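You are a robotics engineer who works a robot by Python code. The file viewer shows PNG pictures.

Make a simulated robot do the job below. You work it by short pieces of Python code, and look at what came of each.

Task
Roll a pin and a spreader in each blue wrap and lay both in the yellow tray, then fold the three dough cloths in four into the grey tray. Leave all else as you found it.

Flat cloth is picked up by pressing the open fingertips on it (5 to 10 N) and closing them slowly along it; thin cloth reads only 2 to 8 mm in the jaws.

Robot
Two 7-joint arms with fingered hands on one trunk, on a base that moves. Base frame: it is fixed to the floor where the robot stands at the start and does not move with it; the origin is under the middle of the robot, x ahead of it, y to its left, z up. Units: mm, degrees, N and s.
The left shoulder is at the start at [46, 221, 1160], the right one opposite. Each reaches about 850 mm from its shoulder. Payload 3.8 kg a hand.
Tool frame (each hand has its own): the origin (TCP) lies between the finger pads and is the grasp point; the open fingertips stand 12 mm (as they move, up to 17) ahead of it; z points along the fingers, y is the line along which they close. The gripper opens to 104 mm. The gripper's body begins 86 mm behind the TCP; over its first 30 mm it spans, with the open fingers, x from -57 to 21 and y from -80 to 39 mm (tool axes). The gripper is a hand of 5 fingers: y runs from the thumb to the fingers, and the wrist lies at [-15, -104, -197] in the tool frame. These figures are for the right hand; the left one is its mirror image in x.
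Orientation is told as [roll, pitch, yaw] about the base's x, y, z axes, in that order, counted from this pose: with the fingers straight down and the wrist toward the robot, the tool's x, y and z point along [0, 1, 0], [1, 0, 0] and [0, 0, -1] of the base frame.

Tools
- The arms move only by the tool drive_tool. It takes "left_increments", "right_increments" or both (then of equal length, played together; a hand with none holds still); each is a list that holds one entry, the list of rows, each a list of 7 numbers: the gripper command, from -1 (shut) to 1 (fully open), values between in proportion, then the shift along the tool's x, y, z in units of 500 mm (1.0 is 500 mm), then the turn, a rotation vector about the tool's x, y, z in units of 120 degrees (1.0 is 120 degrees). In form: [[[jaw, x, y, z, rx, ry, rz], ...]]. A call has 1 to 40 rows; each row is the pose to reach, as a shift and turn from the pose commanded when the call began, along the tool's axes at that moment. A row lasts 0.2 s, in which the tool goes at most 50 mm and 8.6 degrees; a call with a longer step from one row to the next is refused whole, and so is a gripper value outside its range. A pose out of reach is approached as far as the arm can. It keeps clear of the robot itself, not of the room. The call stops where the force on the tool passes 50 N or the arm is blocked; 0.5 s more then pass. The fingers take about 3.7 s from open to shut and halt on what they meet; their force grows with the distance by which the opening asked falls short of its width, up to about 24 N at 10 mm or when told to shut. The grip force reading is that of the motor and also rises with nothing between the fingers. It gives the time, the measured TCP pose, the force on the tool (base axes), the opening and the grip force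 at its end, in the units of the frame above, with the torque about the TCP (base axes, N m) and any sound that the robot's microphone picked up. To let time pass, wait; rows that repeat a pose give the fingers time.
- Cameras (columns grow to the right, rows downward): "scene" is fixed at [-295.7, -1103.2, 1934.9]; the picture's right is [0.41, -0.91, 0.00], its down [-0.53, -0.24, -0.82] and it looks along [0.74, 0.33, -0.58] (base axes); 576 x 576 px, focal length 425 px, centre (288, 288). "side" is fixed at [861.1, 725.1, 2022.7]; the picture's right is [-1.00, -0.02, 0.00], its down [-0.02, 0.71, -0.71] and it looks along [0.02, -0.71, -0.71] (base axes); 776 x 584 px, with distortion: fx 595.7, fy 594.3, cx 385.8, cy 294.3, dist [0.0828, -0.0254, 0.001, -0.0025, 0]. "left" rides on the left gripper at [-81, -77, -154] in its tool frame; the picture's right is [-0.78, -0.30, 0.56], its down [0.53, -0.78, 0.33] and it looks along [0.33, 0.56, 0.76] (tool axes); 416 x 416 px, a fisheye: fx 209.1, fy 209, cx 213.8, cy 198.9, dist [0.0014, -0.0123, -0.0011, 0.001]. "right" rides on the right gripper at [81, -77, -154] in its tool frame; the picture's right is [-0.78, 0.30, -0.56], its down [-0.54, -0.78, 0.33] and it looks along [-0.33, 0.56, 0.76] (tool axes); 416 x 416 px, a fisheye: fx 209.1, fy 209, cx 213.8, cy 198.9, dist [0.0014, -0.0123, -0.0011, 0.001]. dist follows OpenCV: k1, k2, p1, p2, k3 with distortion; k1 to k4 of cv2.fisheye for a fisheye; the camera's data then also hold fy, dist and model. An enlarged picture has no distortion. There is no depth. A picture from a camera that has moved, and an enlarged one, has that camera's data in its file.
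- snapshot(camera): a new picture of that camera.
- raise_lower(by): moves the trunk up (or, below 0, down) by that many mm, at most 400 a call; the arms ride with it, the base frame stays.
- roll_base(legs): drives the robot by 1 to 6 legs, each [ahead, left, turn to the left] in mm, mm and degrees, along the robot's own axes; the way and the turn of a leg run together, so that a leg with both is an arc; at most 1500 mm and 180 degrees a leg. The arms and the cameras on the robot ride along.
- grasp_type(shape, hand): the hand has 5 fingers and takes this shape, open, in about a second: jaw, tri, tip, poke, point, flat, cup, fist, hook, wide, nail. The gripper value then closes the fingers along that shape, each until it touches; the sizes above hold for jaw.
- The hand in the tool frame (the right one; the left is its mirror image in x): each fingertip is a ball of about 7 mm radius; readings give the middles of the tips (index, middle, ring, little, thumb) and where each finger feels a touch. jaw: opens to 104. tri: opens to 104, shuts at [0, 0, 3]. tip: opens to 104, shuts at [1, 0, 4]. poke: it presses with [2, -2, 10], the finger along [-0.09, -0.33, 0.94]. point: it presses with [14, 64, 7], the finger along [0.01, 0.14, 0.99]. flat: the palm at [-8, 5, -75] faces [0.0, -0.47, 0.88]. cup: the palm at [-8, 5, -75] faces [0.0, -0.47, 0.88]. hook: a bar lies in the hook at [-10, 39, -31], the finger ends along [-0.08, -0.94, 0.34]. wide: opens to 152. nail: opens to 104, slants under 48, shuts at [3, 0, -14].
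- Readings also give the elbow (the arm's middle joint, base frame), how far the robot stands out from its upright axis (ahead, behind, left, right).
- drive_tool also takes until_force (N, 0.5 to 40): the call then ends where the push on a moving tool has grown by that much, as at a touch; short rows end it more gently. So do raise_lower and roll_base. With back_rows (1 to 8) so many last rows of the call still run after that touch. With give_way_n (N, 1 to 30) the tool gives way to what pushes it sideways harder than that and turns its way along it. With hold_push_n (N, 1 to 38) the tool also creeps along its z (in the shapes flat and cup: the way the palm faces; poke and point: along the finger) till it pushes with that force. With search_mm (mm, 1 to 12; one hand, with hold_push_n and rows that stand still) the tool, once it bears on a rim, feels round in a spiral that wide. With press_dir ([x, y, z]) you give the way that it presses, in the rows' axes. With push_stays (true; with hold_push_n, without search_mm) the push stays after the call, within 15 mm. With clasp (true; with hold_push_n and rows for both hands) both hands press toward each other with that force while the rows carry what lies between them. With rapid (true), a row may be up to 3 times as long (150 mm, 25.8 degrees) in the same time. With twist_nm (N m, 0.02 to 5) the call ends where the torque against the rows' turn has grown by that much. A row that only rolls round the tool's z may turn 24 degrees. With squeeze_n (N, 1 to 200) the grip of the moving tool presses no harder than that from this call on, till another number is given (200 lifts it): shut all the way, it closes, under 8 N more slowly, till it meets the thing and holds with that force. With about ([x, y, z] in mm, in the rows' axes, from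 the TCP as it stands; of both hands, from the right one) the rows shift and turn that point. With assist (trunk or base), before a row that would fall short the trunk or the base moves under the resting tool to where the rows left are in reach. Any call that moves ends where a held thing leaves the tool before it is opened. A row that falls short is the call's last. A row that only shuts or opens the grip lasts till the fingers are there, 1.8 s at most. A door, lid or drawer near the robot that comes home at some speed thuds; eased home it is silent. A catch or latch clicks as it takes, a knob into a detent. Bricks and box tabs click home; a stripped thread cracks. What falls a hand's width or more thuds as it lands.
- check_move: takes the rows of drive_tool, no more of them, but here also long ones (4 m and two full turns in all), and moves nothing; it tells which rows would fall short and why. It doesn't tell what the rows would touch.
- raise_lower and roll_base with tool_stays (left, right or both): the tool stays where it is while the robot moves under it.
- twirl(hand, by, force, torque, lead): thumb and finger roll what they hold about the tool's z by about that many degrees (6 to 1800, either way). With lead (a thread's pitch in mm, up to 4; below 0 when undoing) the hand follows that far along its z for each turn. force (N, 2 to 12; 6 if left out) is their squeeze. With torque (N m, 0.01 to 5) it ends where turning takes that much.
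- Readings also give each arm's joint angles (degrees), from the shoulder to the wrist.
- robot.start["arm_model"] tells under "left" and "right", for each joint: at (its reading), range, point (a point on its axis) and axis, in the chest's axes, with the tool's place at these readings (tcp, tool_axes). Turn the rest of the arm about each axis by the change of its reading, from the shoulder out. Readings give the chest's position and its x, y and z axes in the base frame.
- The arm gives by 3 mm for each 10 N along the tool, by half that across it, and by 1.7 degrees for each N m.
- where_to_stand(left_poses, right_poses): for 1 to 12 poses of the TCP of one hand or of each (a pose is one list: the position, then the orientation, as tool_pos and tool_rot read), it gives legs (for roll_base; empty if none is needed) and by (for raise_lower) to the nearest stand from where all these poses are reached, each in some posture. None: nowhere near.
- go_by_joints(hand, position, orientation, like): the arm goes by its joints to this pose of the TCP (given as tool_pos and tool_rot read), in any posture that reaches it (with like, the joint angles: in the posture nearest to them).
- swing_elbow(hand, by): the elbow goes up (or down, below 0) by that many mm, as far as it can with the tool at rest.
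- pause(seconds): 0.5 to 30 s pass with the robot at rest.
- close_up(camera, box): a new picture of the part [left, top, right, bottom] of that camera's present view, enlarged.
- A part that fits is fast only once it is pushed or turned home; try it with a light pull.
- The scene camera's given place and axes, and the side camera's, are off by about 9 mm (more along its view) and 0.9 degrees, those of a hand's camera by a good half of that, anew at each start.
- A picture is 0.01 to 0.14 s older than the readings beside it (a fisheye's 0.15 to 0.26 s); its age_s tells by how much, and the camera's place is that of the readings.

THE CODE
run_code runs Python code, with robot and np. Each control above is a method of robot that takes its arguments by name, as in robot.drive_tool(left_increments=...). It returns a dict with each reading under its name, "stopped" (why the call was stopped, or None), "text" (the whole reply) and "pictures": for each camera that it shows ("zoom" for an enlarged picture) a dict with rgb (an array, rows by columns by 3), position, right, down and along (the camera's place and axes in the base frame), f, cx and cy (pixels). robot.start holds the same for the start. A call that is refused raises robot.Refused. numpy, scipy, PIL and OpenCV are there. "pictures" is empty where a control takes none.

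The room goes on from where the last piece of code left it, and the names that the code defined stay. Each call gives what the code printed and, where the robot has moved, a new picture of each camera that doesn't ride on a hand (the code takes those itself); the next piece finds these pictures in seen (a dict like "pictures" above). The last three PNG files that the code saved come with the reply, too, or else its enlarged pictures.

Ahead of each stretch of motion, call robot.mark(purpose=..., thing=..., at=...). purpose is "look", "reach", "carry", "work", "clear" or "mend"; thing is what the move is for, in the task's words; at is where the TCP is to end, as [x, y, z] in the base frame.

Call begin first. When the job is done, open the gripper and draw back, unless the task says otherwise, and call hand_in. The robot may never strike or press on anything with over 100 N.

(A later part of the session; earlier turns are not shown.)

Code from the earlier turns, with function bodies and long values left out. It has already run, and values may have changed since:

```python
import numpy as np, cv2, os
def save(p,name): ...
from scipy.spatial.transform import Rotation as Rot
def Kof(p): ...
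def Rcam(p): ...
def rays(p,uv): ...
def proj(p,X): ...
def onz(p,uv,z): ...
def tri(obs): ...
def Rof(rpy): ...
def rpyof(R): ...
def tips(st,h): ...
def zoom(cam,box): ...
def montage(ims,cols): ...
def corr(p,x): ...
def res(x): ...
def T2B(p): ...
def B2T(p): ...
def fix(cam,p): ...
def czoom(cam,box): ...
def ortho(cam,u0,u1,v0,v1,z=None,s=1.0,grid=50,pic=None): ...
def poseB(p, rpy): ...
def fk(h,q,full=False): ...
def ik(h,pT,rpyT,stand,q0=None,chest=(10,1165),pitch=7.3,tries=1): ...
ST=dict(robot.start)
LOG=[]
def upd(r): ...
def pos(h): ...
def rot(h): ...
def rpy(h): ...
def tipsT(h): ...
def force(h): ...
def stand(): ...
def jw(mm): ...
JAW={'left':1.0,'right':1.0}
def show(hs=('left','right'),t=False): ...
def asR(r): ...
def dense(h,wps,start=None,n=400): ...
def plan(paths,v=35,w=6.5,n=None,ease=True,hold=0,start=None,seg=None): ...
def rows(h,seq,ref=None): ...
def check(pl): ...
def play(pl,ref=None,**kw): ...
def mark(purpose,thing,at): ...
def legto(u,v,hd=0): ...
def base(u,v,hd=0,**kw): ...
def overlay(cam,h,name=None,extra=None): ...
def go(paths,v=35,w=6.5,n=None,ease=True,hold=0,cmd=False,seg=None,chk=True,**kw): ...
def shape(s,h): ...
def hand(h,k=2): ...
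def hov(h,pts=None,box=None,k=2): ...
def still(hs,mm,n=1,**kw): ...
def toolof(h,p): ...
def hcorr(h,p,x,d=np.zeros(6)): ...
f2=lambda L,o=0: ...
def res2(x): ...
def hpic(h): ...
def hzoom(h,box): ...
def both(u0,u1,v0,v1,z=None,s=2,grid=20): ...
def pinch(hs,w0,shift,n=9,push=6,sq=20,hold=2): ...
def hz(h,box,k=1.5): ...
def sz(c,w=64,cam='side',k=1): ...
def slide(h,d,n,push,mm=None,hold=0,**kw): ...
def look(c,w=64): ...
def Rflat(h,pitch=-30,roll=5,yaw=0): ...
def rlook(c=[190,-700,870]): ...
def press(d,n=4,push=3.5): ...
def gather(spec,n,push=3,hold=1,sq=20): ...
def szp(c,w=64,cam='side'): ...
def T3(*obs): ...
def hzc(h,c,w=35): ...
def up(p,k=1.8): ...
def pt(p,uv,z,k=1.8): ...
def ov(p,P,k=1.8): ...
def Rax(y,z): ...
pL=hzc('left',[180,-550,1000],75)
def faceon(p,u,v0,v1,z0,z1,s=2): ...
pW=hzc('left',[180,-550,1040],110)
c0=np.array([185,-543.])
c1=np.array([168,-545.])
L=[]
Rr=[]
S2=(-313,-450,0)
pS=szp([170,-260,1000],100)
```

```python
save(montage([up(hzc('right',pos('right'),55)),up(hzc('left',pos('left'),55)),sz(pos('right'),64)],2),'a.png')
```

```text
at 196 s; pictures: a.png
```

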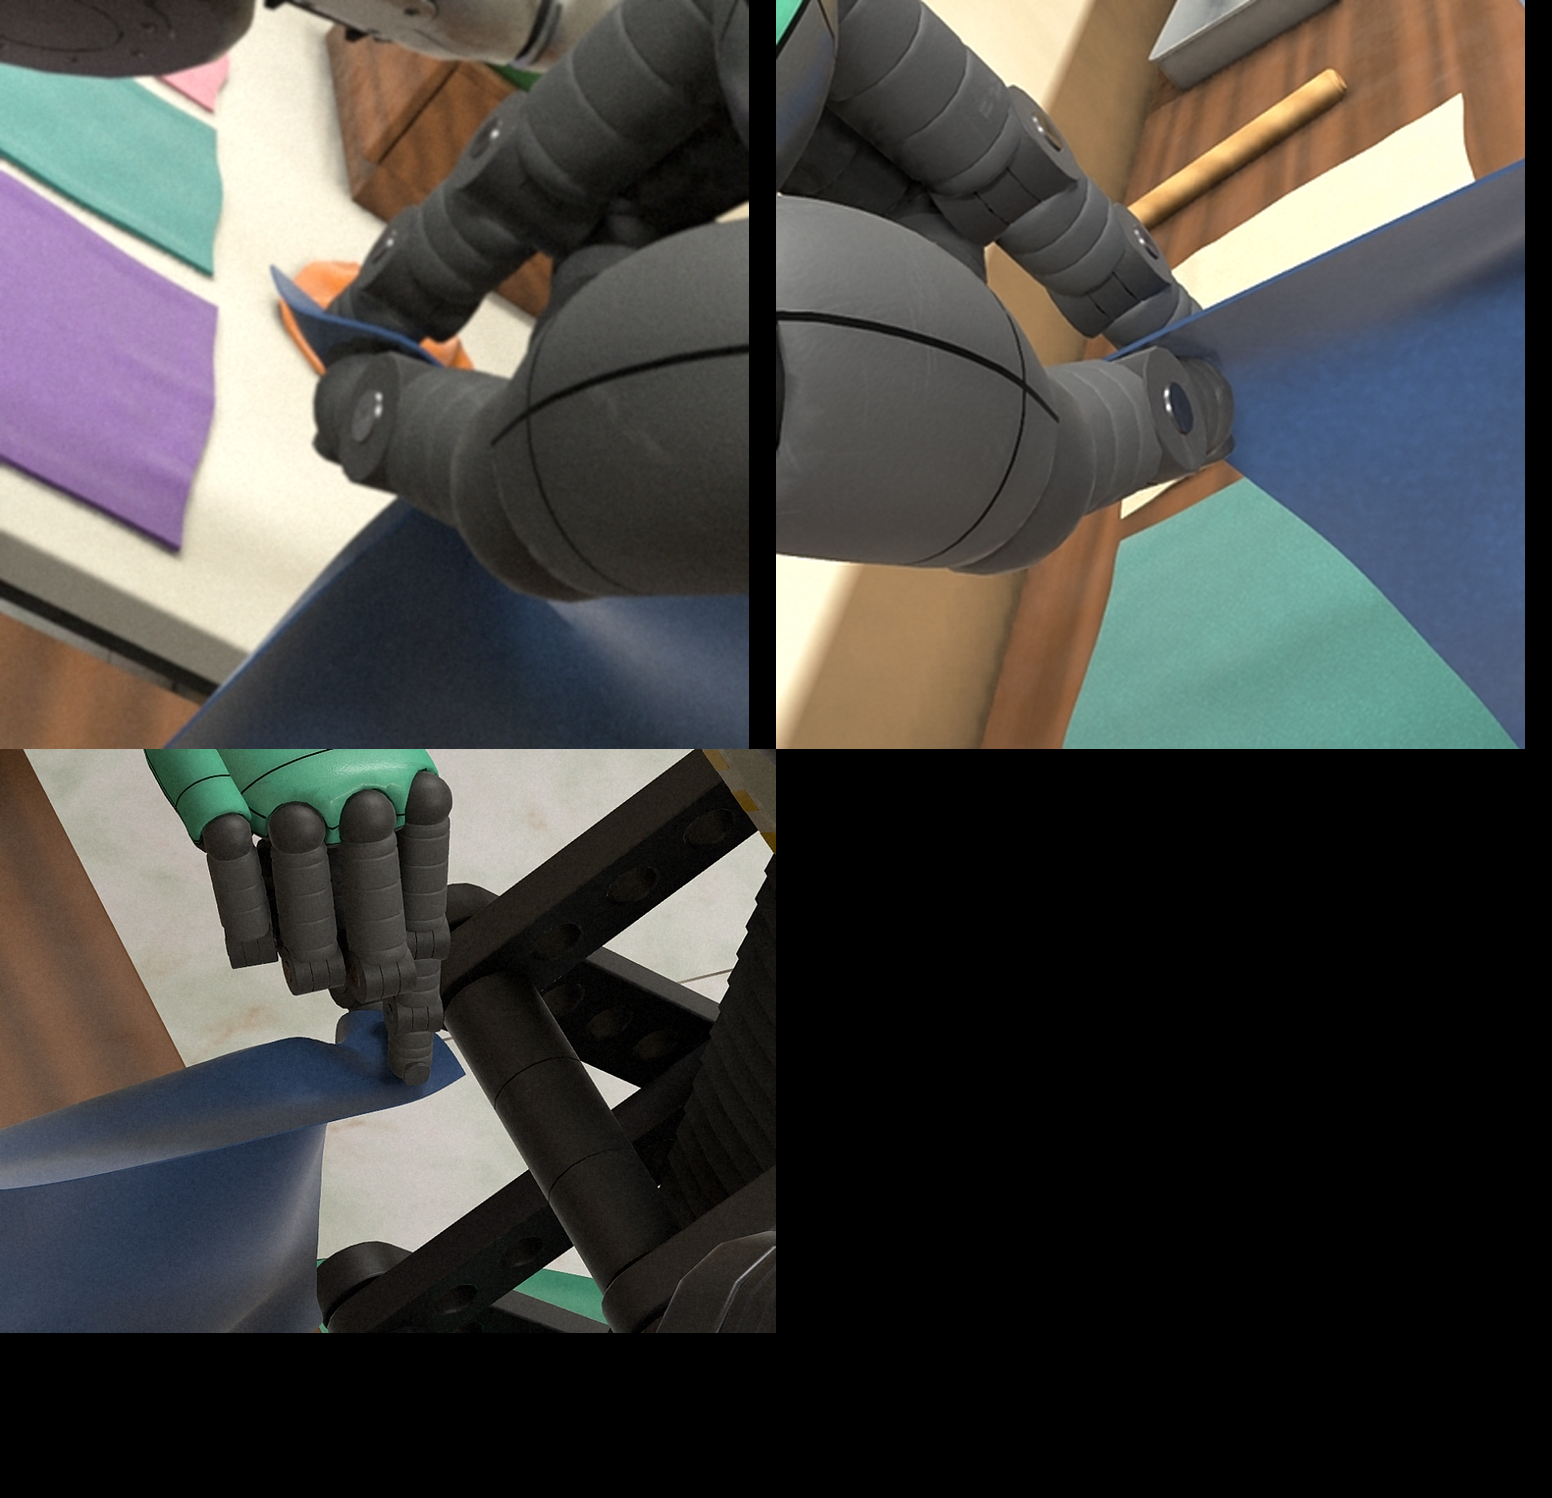

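```python
def pair(v,z,pl,pr,uL=284,uR=59,dz=4): return ((uL,v,z),(0,pl,-88),0),((uR,v,z+dz),(0,pr,92),0)
W=[pair(-590,1150,-35,-38),pair(-600,1125,-35,-38),pair(-545,1070,-35,-38),pair(-440,975,-35,-40),pair(-345,895,-38,-42),pair(-280,866,-40,-45)]
mark('mend','blue wrap (lay it flat again)',(284,-280,866))
print(check(plan({'left':[w[0] for w in W],'right':[w[1] for w in W]})))
go({'left':[W[0][0]],'right':[W[0][1]]},v=30)
go({'left':[w[0] for w in W[1:]],'right':[w[1] for w in W[1:]]},v=18); show()
save(montage([ortho('side',0,360,-680,-200,s=2,grid=50)]+both(0,360,-680,-200),2),'a.png')
```

```text
every row is in reach
left fingertips at the last pose, as now bent (base frame): [[847.0, 58.0, 866.0], [842.0, 104.0, 908.0], [855.0, 115.0, 912.0], [865.0, 122.0, 915.0], [845.0, 67.0, 859.0]]
right fingertips at the last pose, as now bent (base frame): [[628.0, 4.0, 871.0], [654.0, -40.0, 908.0], [671.0, -41.0, 912.0], [684.0, -41.0, 915.0], [634.0, -3.0, 865.0]]
t 205.6 stopped None stand [-313.7 -464.1    0.1]
  left [ 283.  -281.1  865.1] [ -0.3 -40.2 -87.8] F [-2.3 -0.6 -0.7] w 0.0 gf 5.0 elb [ -19. -141. 1038.] q [66, 23, -37, 24, 120, -94, -103]
  right [  58.1 -281.7  868.9] [ -0.1 -44.6  92.2] F [ 2.4  0.7 -0.1] w 0.0 gf 4.6 elb [ -16. -789. 1045.] q [74, 27, -101, 98, 4, 18, 58]
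   left joints allow a turn about the tool's z of: [0.0, -220.0] | right joints allow a turn about the tool's z of: [140.0, -260.0] | stops so far: 2, the hardest at 69 N
at 207 s; pictures: scene, side, a.png
```

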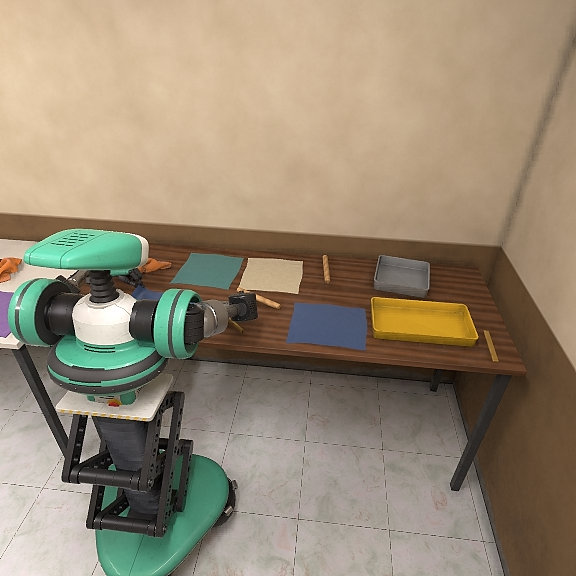

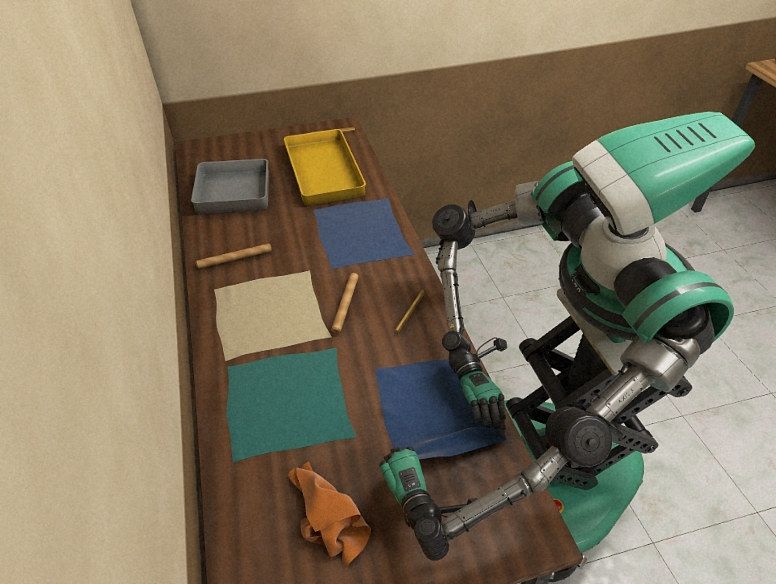

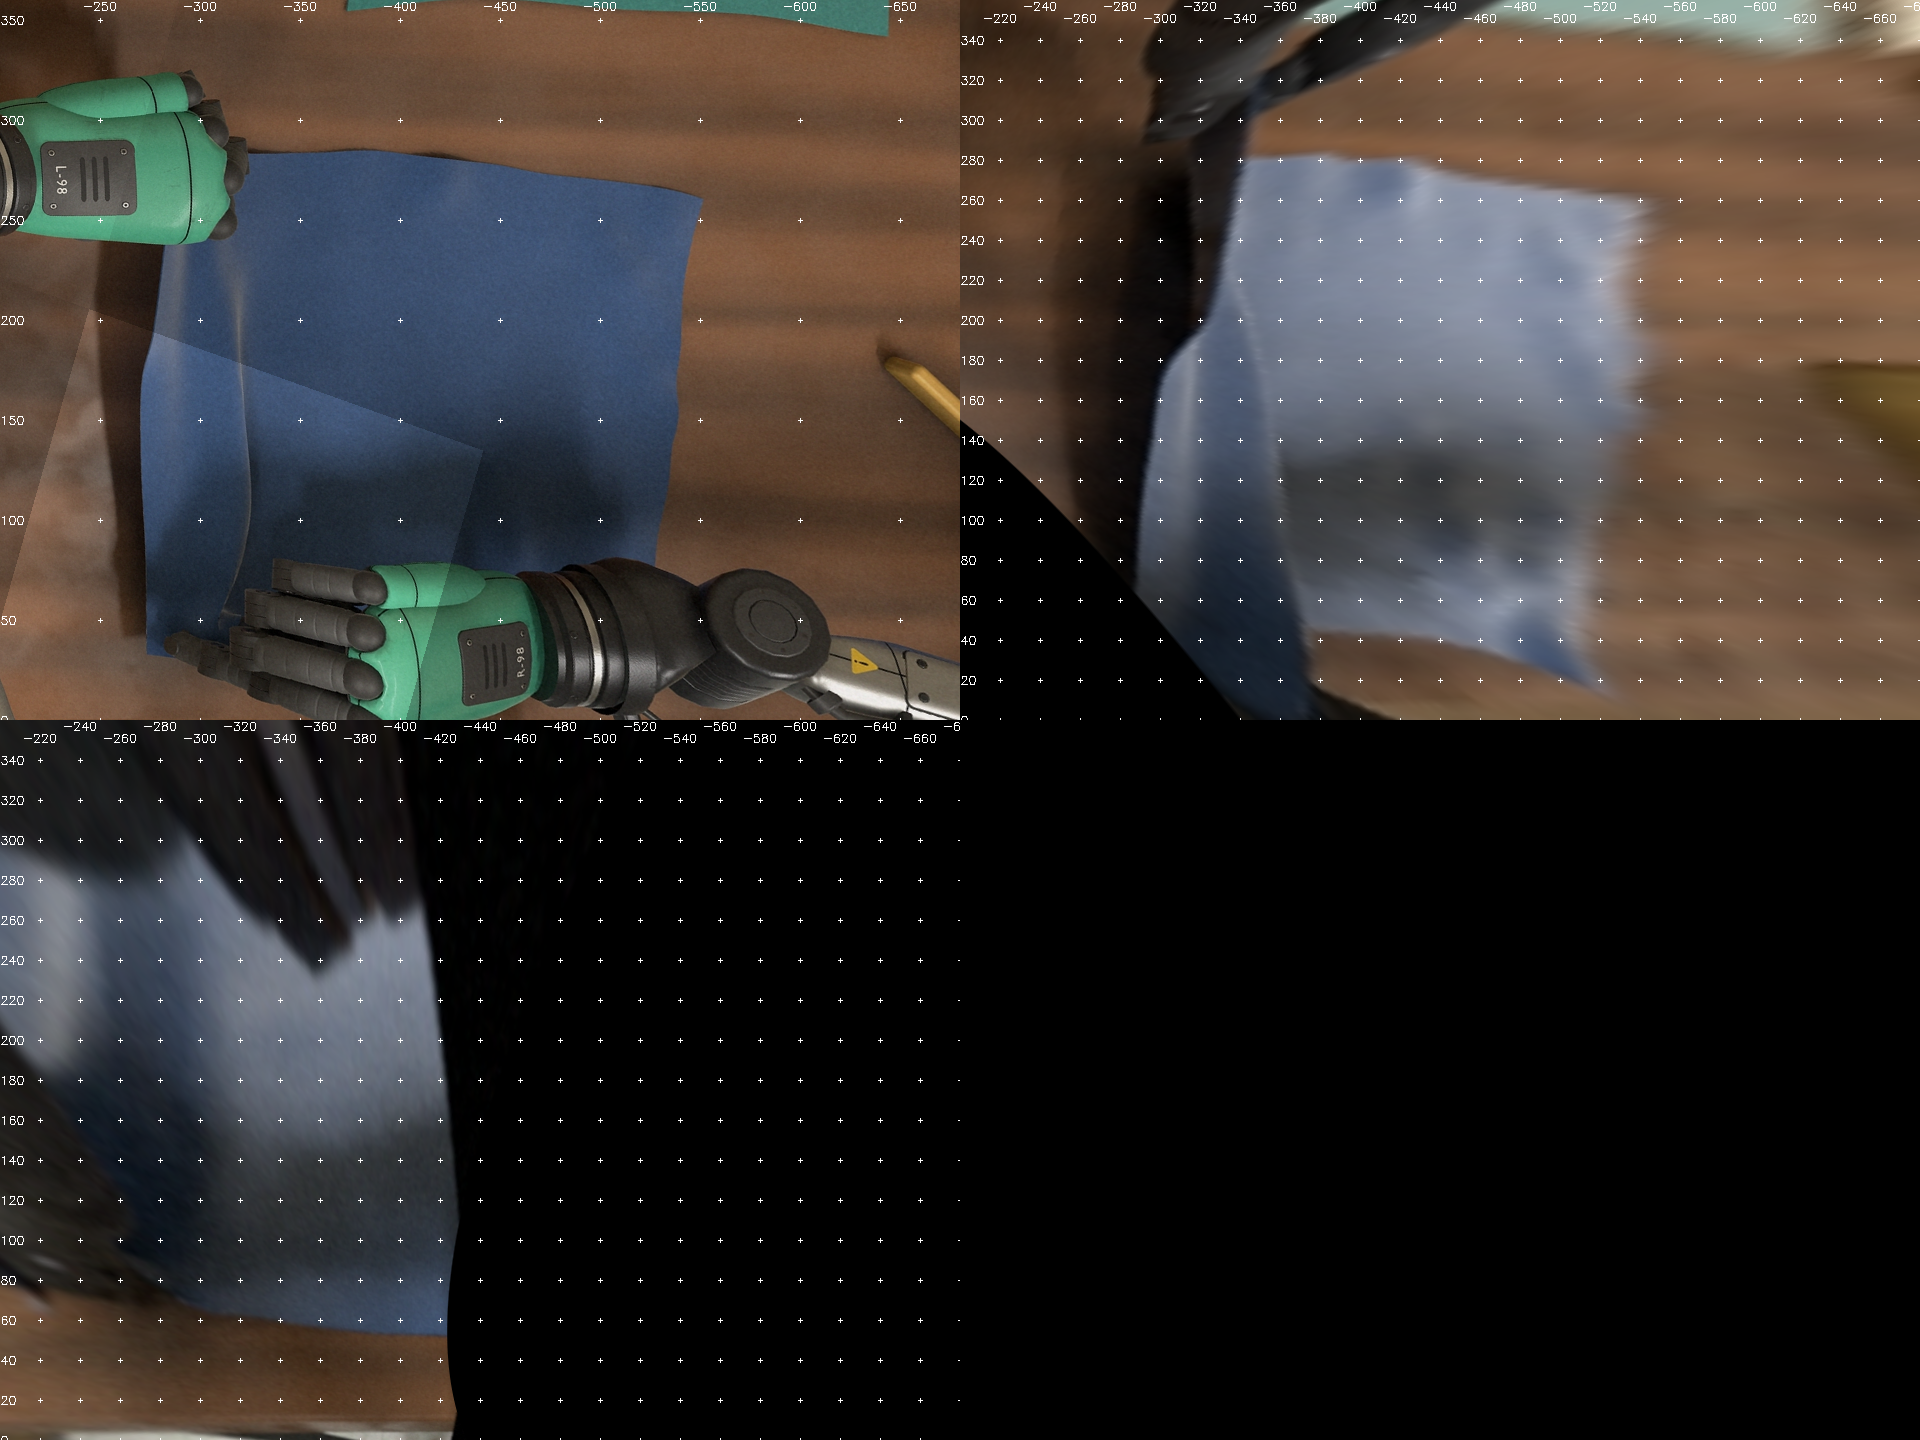

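```python
go({'left':[((285,-277,861),None,0)],'right':[((63,-256,867),None,0)]},v=10); show()
mark('clear','blue wrap',(300,-240,900))
go({'left':[((286,-276,865),None,22)],'right':[((61,-255,872),None,22)]},n=4,ease=False)
im=ortho('side',0,360,-680,-200,s=2,grid=50)
go({'left':[((298,-258,868),None,24),((305,-240,905),(0,-30,-85),30)],'right':[((36,-250,874),None,24),((25,-262,915),(0,-30,85),30)]},v=18); show()
save(montage([im,ortho('side',0,360,-680,-200,s=2,grid=50)],2),'a.png')
```

```text
t 212.3 stopped None stand [-313.7 -464.1    0.1]
  left [ 284.8 -277.4  862.2] [ -0.3 -40.3 -87.8] F [-2.1 -0.4 -0.4] w 0.0 gf 5.0 elb [  -2. -162. 1060.] q [72, 19, -40, 10, 120, -97, -109]
  right [  62.4 -254.6  867.7] [  0.  -44.7  92.2] F [ 1.3  0.4 -0.1] w 0.0 gf 5.2 elb [  -9. -764. 1041.] q [74, 22, -100, 93, 4, 17, 59]
   left joints allow a turn about the tool's z of: [0.0, 0.0] | right joints allow a turn about the tool's z of: [130.0, -260.0] | stops so far: 2, the hardest at 69 N
CHECK: left hand would fall short: row 1, 2, 3, 4 (row 1: the arm is stretched; short by 7.0 mm and 0.0 degrees; another posture of the arm reaches the last pose; with assist the robot looks for a place from which the rows are in reach)
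left fingertips at the last pose, as now bent (base frame): [[863.0, 94.0, 909.0], [855.0, 137.0, 944.0], [867.0, 150.0, 948.0], [876.0, 158.0, 954.0], [851.0, 123.0, 892.0]]
right fingertips at the last pose, as now bent (base frame): [[589.0, 21.0, 921.0], [608.0, -21.0, 954.0], [625.0, -24.0, 959.0], [636.0, -26.0, 965.0], [596.0, -11.0, 903.0]]
Traceback (most recent call last):
  File "code93", line 5, in <module>
    go({'left':[((298,-258,868),None,24),((305,-240,905),(0,-30,-85),30)],'right':[((36,-250,874),None,24),((25,-262,915),(0,-30,85),30)]},v=18); show()
    ~~^^^^^^^^^^^^^^^^^^^^^^^^^^^^^^^^^^^^^^^^^^^^^^^^^^^^^^^^^^^^^^^^^^^^^^^^^^^^^^^^^^^^^^^^^^^^^^^^^^^^^^^^^^^^^^^^^^^^^^^^^^^^^^^^^^^^^^^^^^
  File "code13", line 8, in go
    if 'every row is in reach' not in t: print('CHECK:',t); raise RuntimeError('reach')
                                                            ^^^^^^^^^^^^^^^^^^^^^^^^^^^
RuntimeError: reach
at 214 s; pictures: scene, side, 651_zoom.png, 652_zoom.png, 653_zoom.png
```

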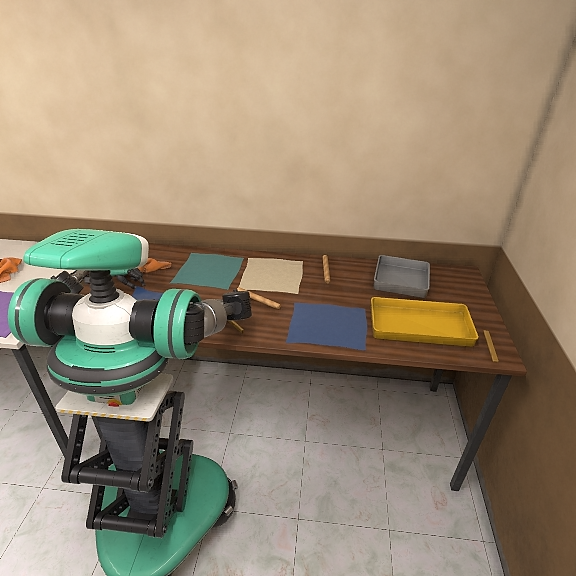

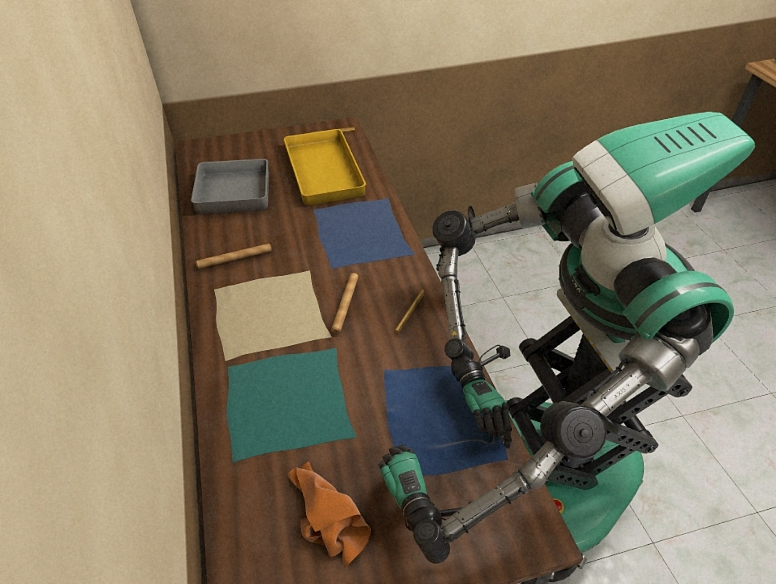

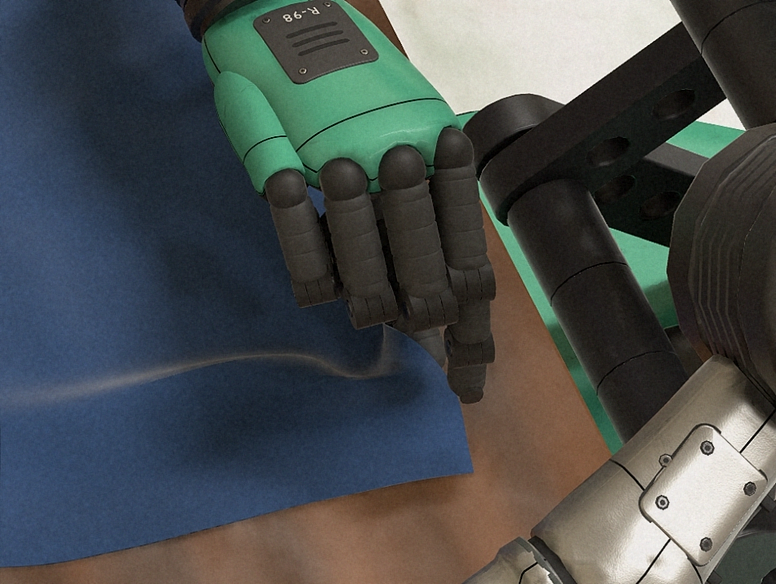

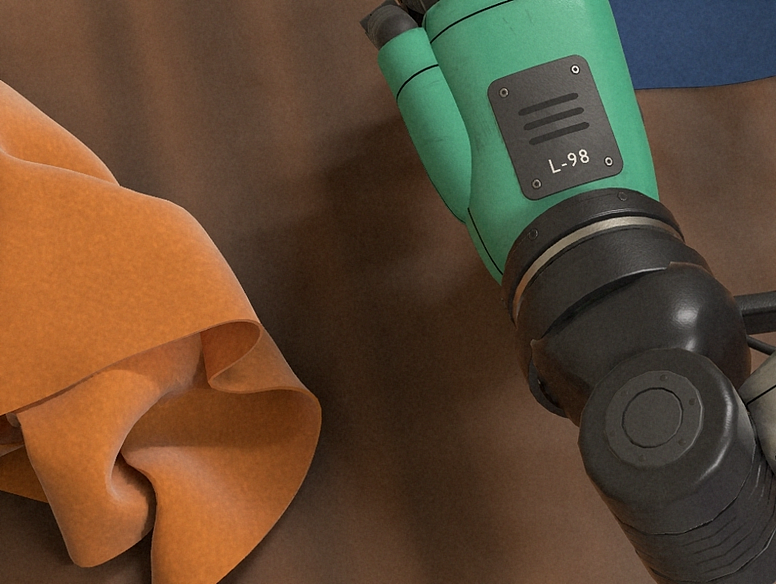

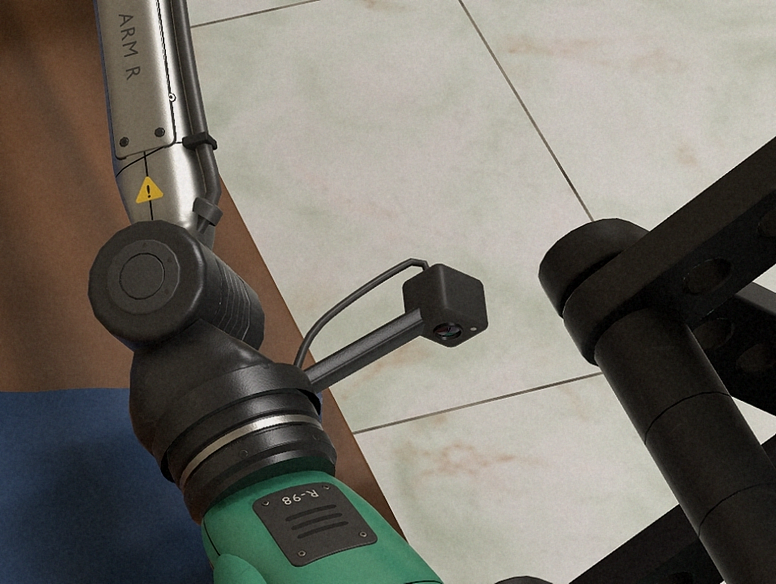

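```python
go({'left':[((281,-252,872),(0,-37,-86),24),((262,-230,915),(0,-20,-75),30)],'right':[((42,-252,876),None,24),((35,-290,930),(0,-28,80),30)]},v=20); show()
save(montage([ortho('side',0,400,-1000,-200,s=2,grid=50)],1),'a.png')
```

```text
t 215.7 stopped None stand [-313.7 -464.1    0.1]
  left [ 264.5 -229.5  913.6] [  0.1 -20.  -75. ] F [-0.3 -0.5 -0.2] w 28.8 gf 0.0 elb [ -92.  -32. 1049.] q [60, 49, -45, 71, 116, -72, -71]
  right [  34.4 -289.6  929.6] [  0.2 -28.3  80. ] F [-0.1  0.3 -0.2] w 29.7 gf 0.2 elb [  10. -785. 1165.] q [101, 26, -112, 119, 18, -14, 70]
   left joints allow a turn about the tool's z of: [70.0, -230.0] | right joints allow a turn about the tool's z of: [150.0, -230.0] | stops so far: 2, the hardest at 69 N
at 216 s; pictures: scene, side, a.png
```

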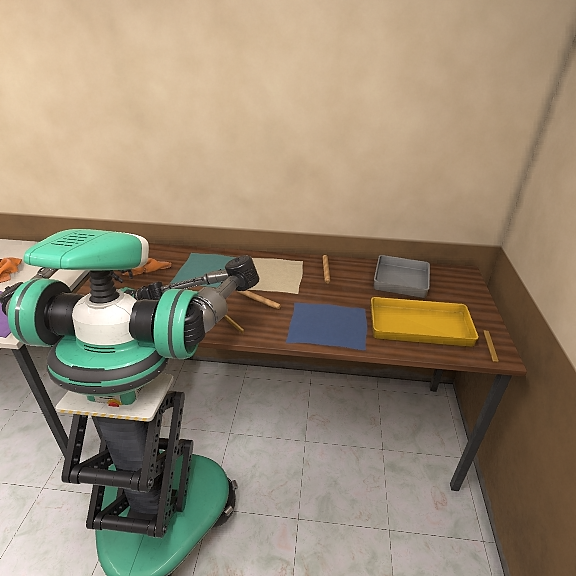

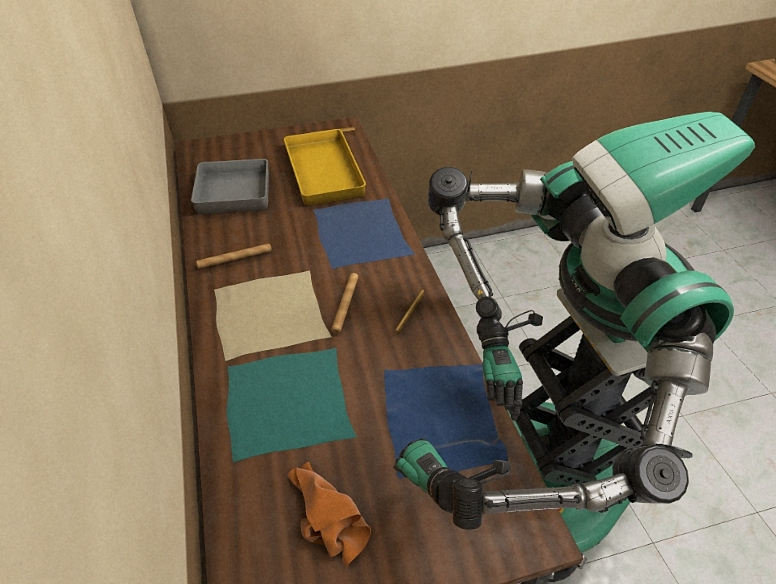

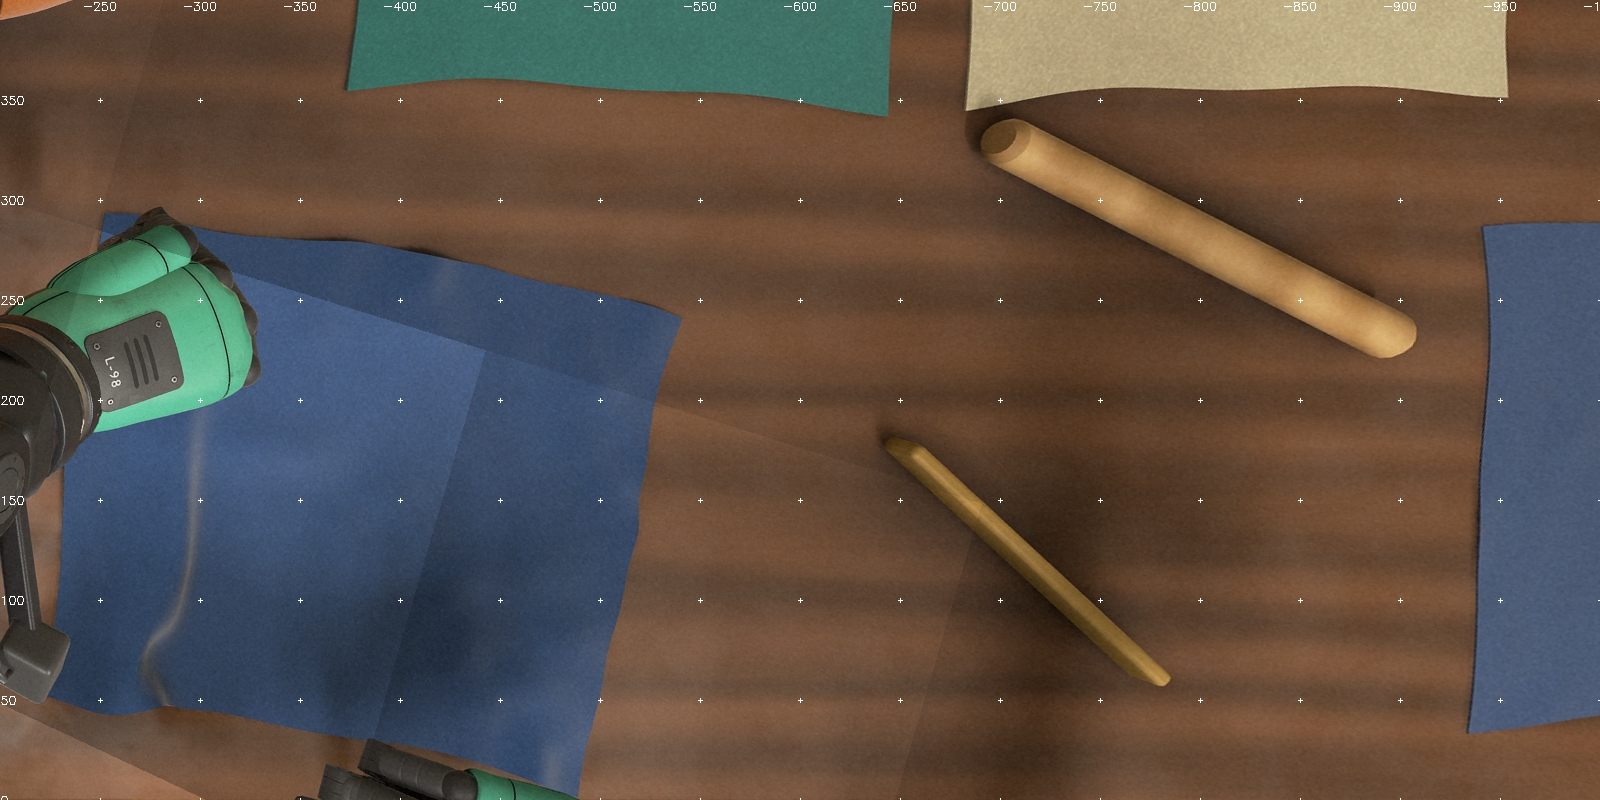

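```python
def Ry(a): return Rot.from_euler('y',a,degrees=True).as_matrix()
def Rz(a): return Rot.from_euler('z',a,degrees=True).as_matrix()
def Rx(a): return Rot.from_euler('x',a,degrees=True).as_matrix()
q0=np.array([50,40,-50,110,60,-60,0.])
for su in(-340,-380,-420):
  for yw in(-20,-40,-60):
    R0=Rof((0,-50,yw)); out=[]; q=q0
    for p,th in(((-11,134,846),0),((30,134,930),30),((130,134,960),70),((215,134,865),95),((215,134,865),115)):
        e,q,el=ik('left',p,Ry(th)@R0,(su,0,0),q0=q); out.append((float(e),q.astype(int).tolist() if th in(0,95) else '',el.astype(int).tolist() if th==0 else ''))
    print(su,yw,out)
```

```text
-340 -20 [(0.0, [21, 76, -87, 138, -83, -63, 119], [-266, 498, 1065]), (59.4, '', ''), (0.0, '', ''), (0.0, [82, 29, -80, 55, 99, -84, 23], ''), (16.5, '', '')]
-340 -40 [(0.0, [-46, 61, -5, 134, 39, 21, -9], [-389, 474, 1049]), (14.9, '', ''), (0.0, '', ''), (0.0, [61, 22, -32, 50, 79, -95, 12], ''), (13.0, '', '')]
-340 -60 [(0.0, [25, 86, -73, 125, 37, 37, 8], [-268, 511, 1117]), (0.0, '', ''), (0.0, '', ''), (0.0, [80, 30, -97, 37, -24, 78, 169], ''), (23.7, '', '')]
-380 -20 [(0.1, [-6, 70, -51, 135, -80, -49, 116], [-340, 488, 1039]), (30.1, '', ''), (0.0, '', ''), (0.0, [83, 13, -69, 26, 90, -89, 10], ''), (43.4, '', '')]
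-380 -40 [(0.0, [-31, 63, -13, 130, 48, 19, -12], [-394, 479, 1035]), (0.0, '', ''), (0.0, '', ''), (2.0, [80, 10, -41, 11, 81, -91, -5], ''), (39.3, '', '')]
-380 -60 [(0.0, [29, 82, -71, 119, 32, 34, 17], [-295, 506, 1098]), (0.0, '', ''), (0.0, '', ''), (14.0, [80, 16, -98, 11, -22, 87, 165], ''), (46.6, '', '')]
-420 -20 [(0.0, [-32, 22, -7, 131, 35, -1, -24], [-521, 326, 931]), (0.0, '', ''), (0.0, '', ''), (23.1, [83, 1, -4, 11, 24, -90, 1], ''), (70.2, '', '')]
-420 -40 [(0.0, [-14, 66, -25, 125, 57, 19, -15], [-393, 484, 1031]), (0.0, '', ''), (0.0, '', ''), (28.0, [80, 9, -37, 11, 77, -86, -4], ''), (65.5, '', '')]
-420 -60 [(0.0, [36, 77, -73, 113, 28, 33, 25], [-317, 499, 1082]), (0.0, '', ''), (0.0, '', ''), (39.2, [83, 15, -119, 11, -1, 82, 165], ''), (71.0, '', '')]
at 216 s; pictures: none, as the robot has not moved
```

```python
mark('mend','blue wrap (set it square)',(130,-250,870))
base(-366,-384,0)
Lp=np.array([93,-247.]); Rp=np.array([47,-470.]); e=np.array([0.984,-0.177])
go({'left':[((175,-200,905),(0,-12,-45),55),((*(Lp+42*e),880),(0,-5,-10),70)],'right':[((30,-350,925),(0,-16,40),55),((*(Rp+42*e),884),(0,-5,-10),70)]},v=35); show(t=True)
save(montage([ortho('side',-40,330,-580,-180,s=2,grid=50)]+both(-40,330,-580,-180),2),'a.png')
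```

```text
t 221.4 stopped None stand [-359.7 -382.5    0. ]
  left [ 134.  -254.2  880.5] [ -0.1  -4.9 -10.2] F [ 0.  -0.3  0. ] w 70.4 gf 0.1 elb [-165.   53. 1028.] q [52, 52, -57, 122, 32, -73, 53]
    tips [[175.3, -261.5, 880.9], [128.8, -243.8, 926.3], [126.0, -227.9, 935.1], [127.3, -216.2, 941.3], [93.0, -246.8, 874.3]]
  right [  87.5 -477.9  884.4] [ -0.1  -5.  -10.1] F [ 0.2 -0.3  0.3] w 69.3 gf 0.0 elb [ -87. -784. 1160.] q [100, 44, -109, 128, 38, -83, 104]
    tips [[129.9, -485.0, 884.3], [77.8, -485.2, 931.0], [71.1, -500.3, 939.2], [67.8, -511.0, 946.0], [45.3, -470.3, 877.5]]
   left joints allow a turn about the tool's z of: [220.0, -120.0] | right joints allow a turn about the tool's z of: [80.0, -70.0] | stops so far: 2, the hardest at 69 N
at 221 s; pictures: scene, side, a.png
```

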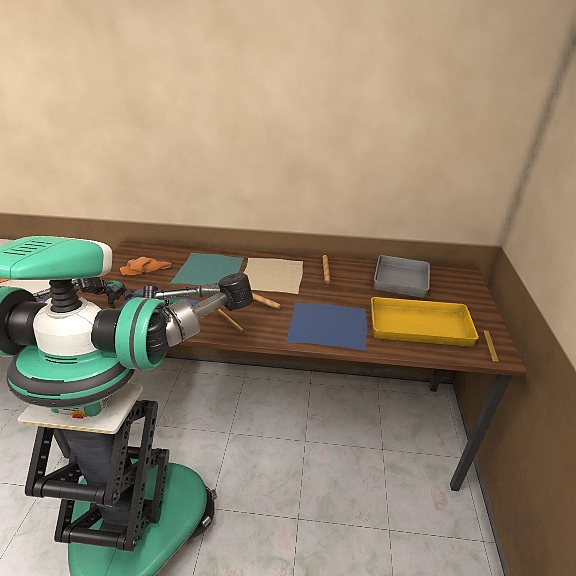

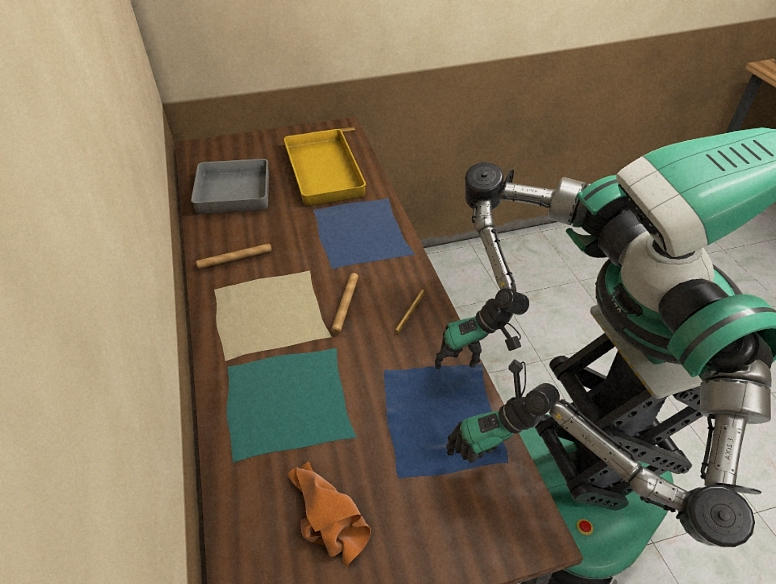

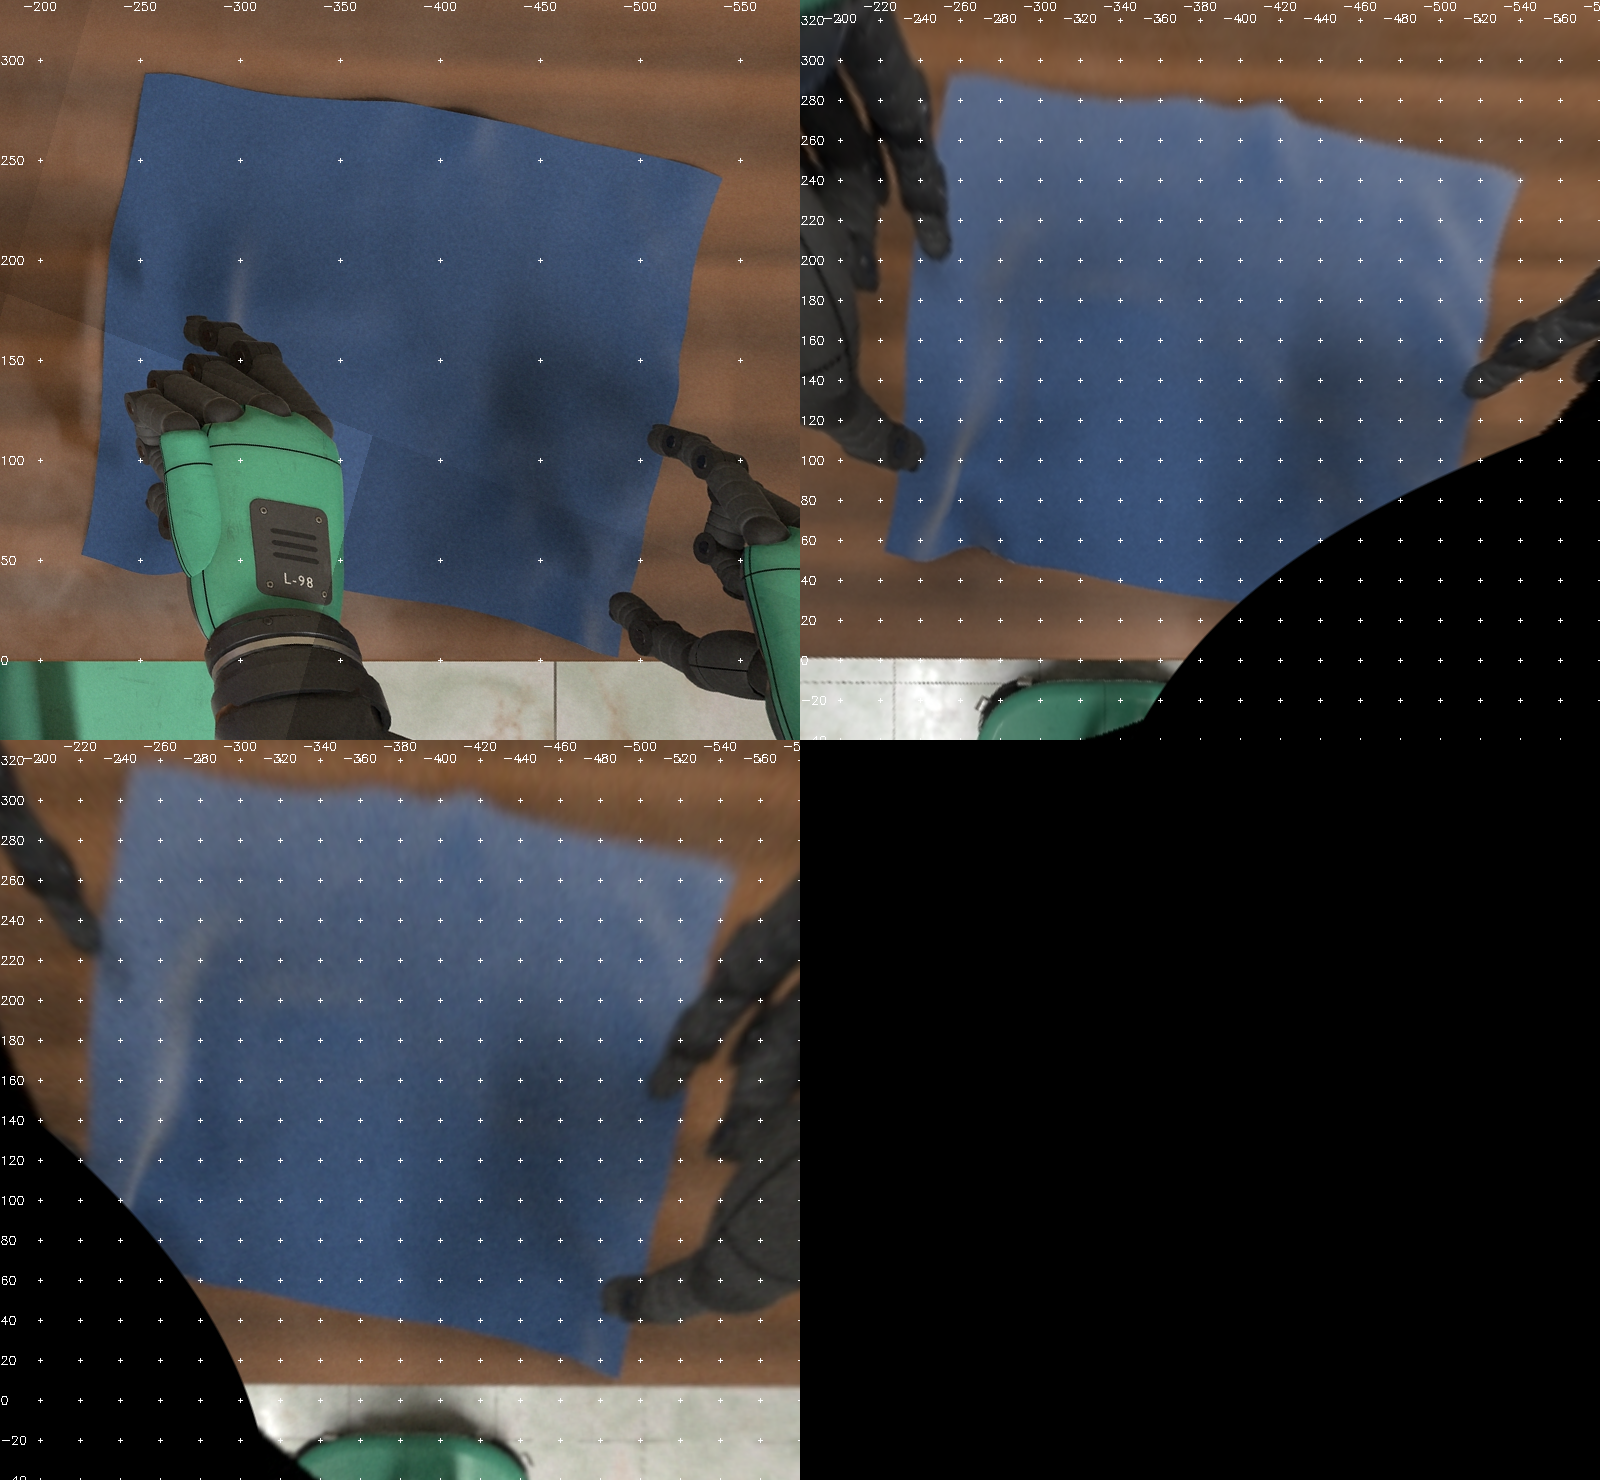

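```python
def slide2(D,n,push,hold=0,ease=True,**kw):
    inc={}
    s=np.arange(1,n+1)/n
    if ease: s=0.5*s+0.5*(1-np.cos(np.pi*s))/2
    s=np.r_[s,np.ones(hold)]
    for h,d in D.items():
        dd=rot(h).T@np.array(d,float)/500
        inc[h+'_increments']=[[[JAW[h]]+[float(a) for a in dd*f]+[0,0,0] for f in s]]
    r=upd(robot.drive_tool(**inc,hold_push_n=push,**kw)); LOG.append(r['text']); return r
ZH={'left':843.0,'right':848.0}
def both(u0,u1,v0,v1,dz=0,s=2,grid=20):
    return [ortho(h,u0,u1,v0,v1,z=ZH[h]+dz,s=s,grid=grid,pic=hpic(h)) for h in('left','right')]
go({'left':[((131,-247,859),None,70)],'right':[((94,-481,864),None,70)]},v=15)
press(['left','right'],4,3); show(t=True)
slide2({'left':(-74,12,0),'right':(-29,-7,0)},9,3); show(t=True)
save(montage([ortho('side',-60,330,-580,-180,s=2,grid=50)]+both(-60,330,-580,-180),2),'a.png')
```

```text
t 223.5 stopped None stand [-359.7 -382.5    0. ]
  left [ 131.5 -247.6  856.7] [ -0.1  -4.9 -10.3] F [0.4 0.4 4.8] w 70.4 gf 0.1 elb [-174.   58. 1026.] q [50, 53, -59, 122, 30, -69, 54]
    tips [[172.7, -255.0, 857.1], [126.2, -237.1, 902.5], [123.5, -221.3, 911.3], [124.8, -209.5, 917.5], [89.5, -239.7, 850.3]]
  right [  94.8 -480.3  862.9] [ -0.1  -4.9 -10.1] F [ 0.3 -0.3  2.7] w 69.3 gf 0.0 elb [ -85. -782. 1149.] q [98, 43, -110, 126, 36, -81, 104]
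    tips [[137.2, -487.4, 862.8], [85.1, -487.7, 909.5], [78.5, -502.7, 917.7], [75.2, -513.5, 924.5], [52.6, -472.7, 856.1]]
   left_mean force: [0.46, 0.26, 1.2] | right_mean force: [0.29, -0.05, 1.92] | left joints allow a turn about the tool's z of: [210.0, -60.0] | right joints allow a turn about the tool's z of: [80.0, -70.0] | stops so far: 2, the hardest at 69 N
t 225.8 stopped None stand [-359.7 -382.5    0. ]
  left [  57.  -236.4  856.6] [ -0.2  -4.8 -10.4] F [ 1.2 -0.1  3.9] w 70.2 gf 0.1 elb [-217.   90. 1044.] q [43, 64, -58, 137, 26, -70, 61]
    tips [[98.2, -243.9, 856.9], [51.8, -225.9, 902.4], [49.2, -210.0, 911.2], [50.5, -198.2, 917.4], [14.4, -228.1, 850.6]]
  right [  65.7 -487.1  862.4] [ -0.1  -5.  -10.1] F [1.  0.2 3.6] w 69.5 gf 0.0 elb [ -94. -794. 1146.] q [97, 46, -111, 132, 33, -84, 106]
    tips [[108.1, -494.2, 862.3], [56.0, -494.4, 909.0], [49.3, -509.4, 917.2], [46.0, -520.2, 924.0], [23.5, -479.5, 855.5]]
   left joints allow a turn about the tool's z of: [230.0, -50.0] | right joints allow a turn about the tool's z of: [80.0, -70.0] | stops so far: 2, the hardest at 69 N
at 226 s; pictures: scene, side, a.png
```

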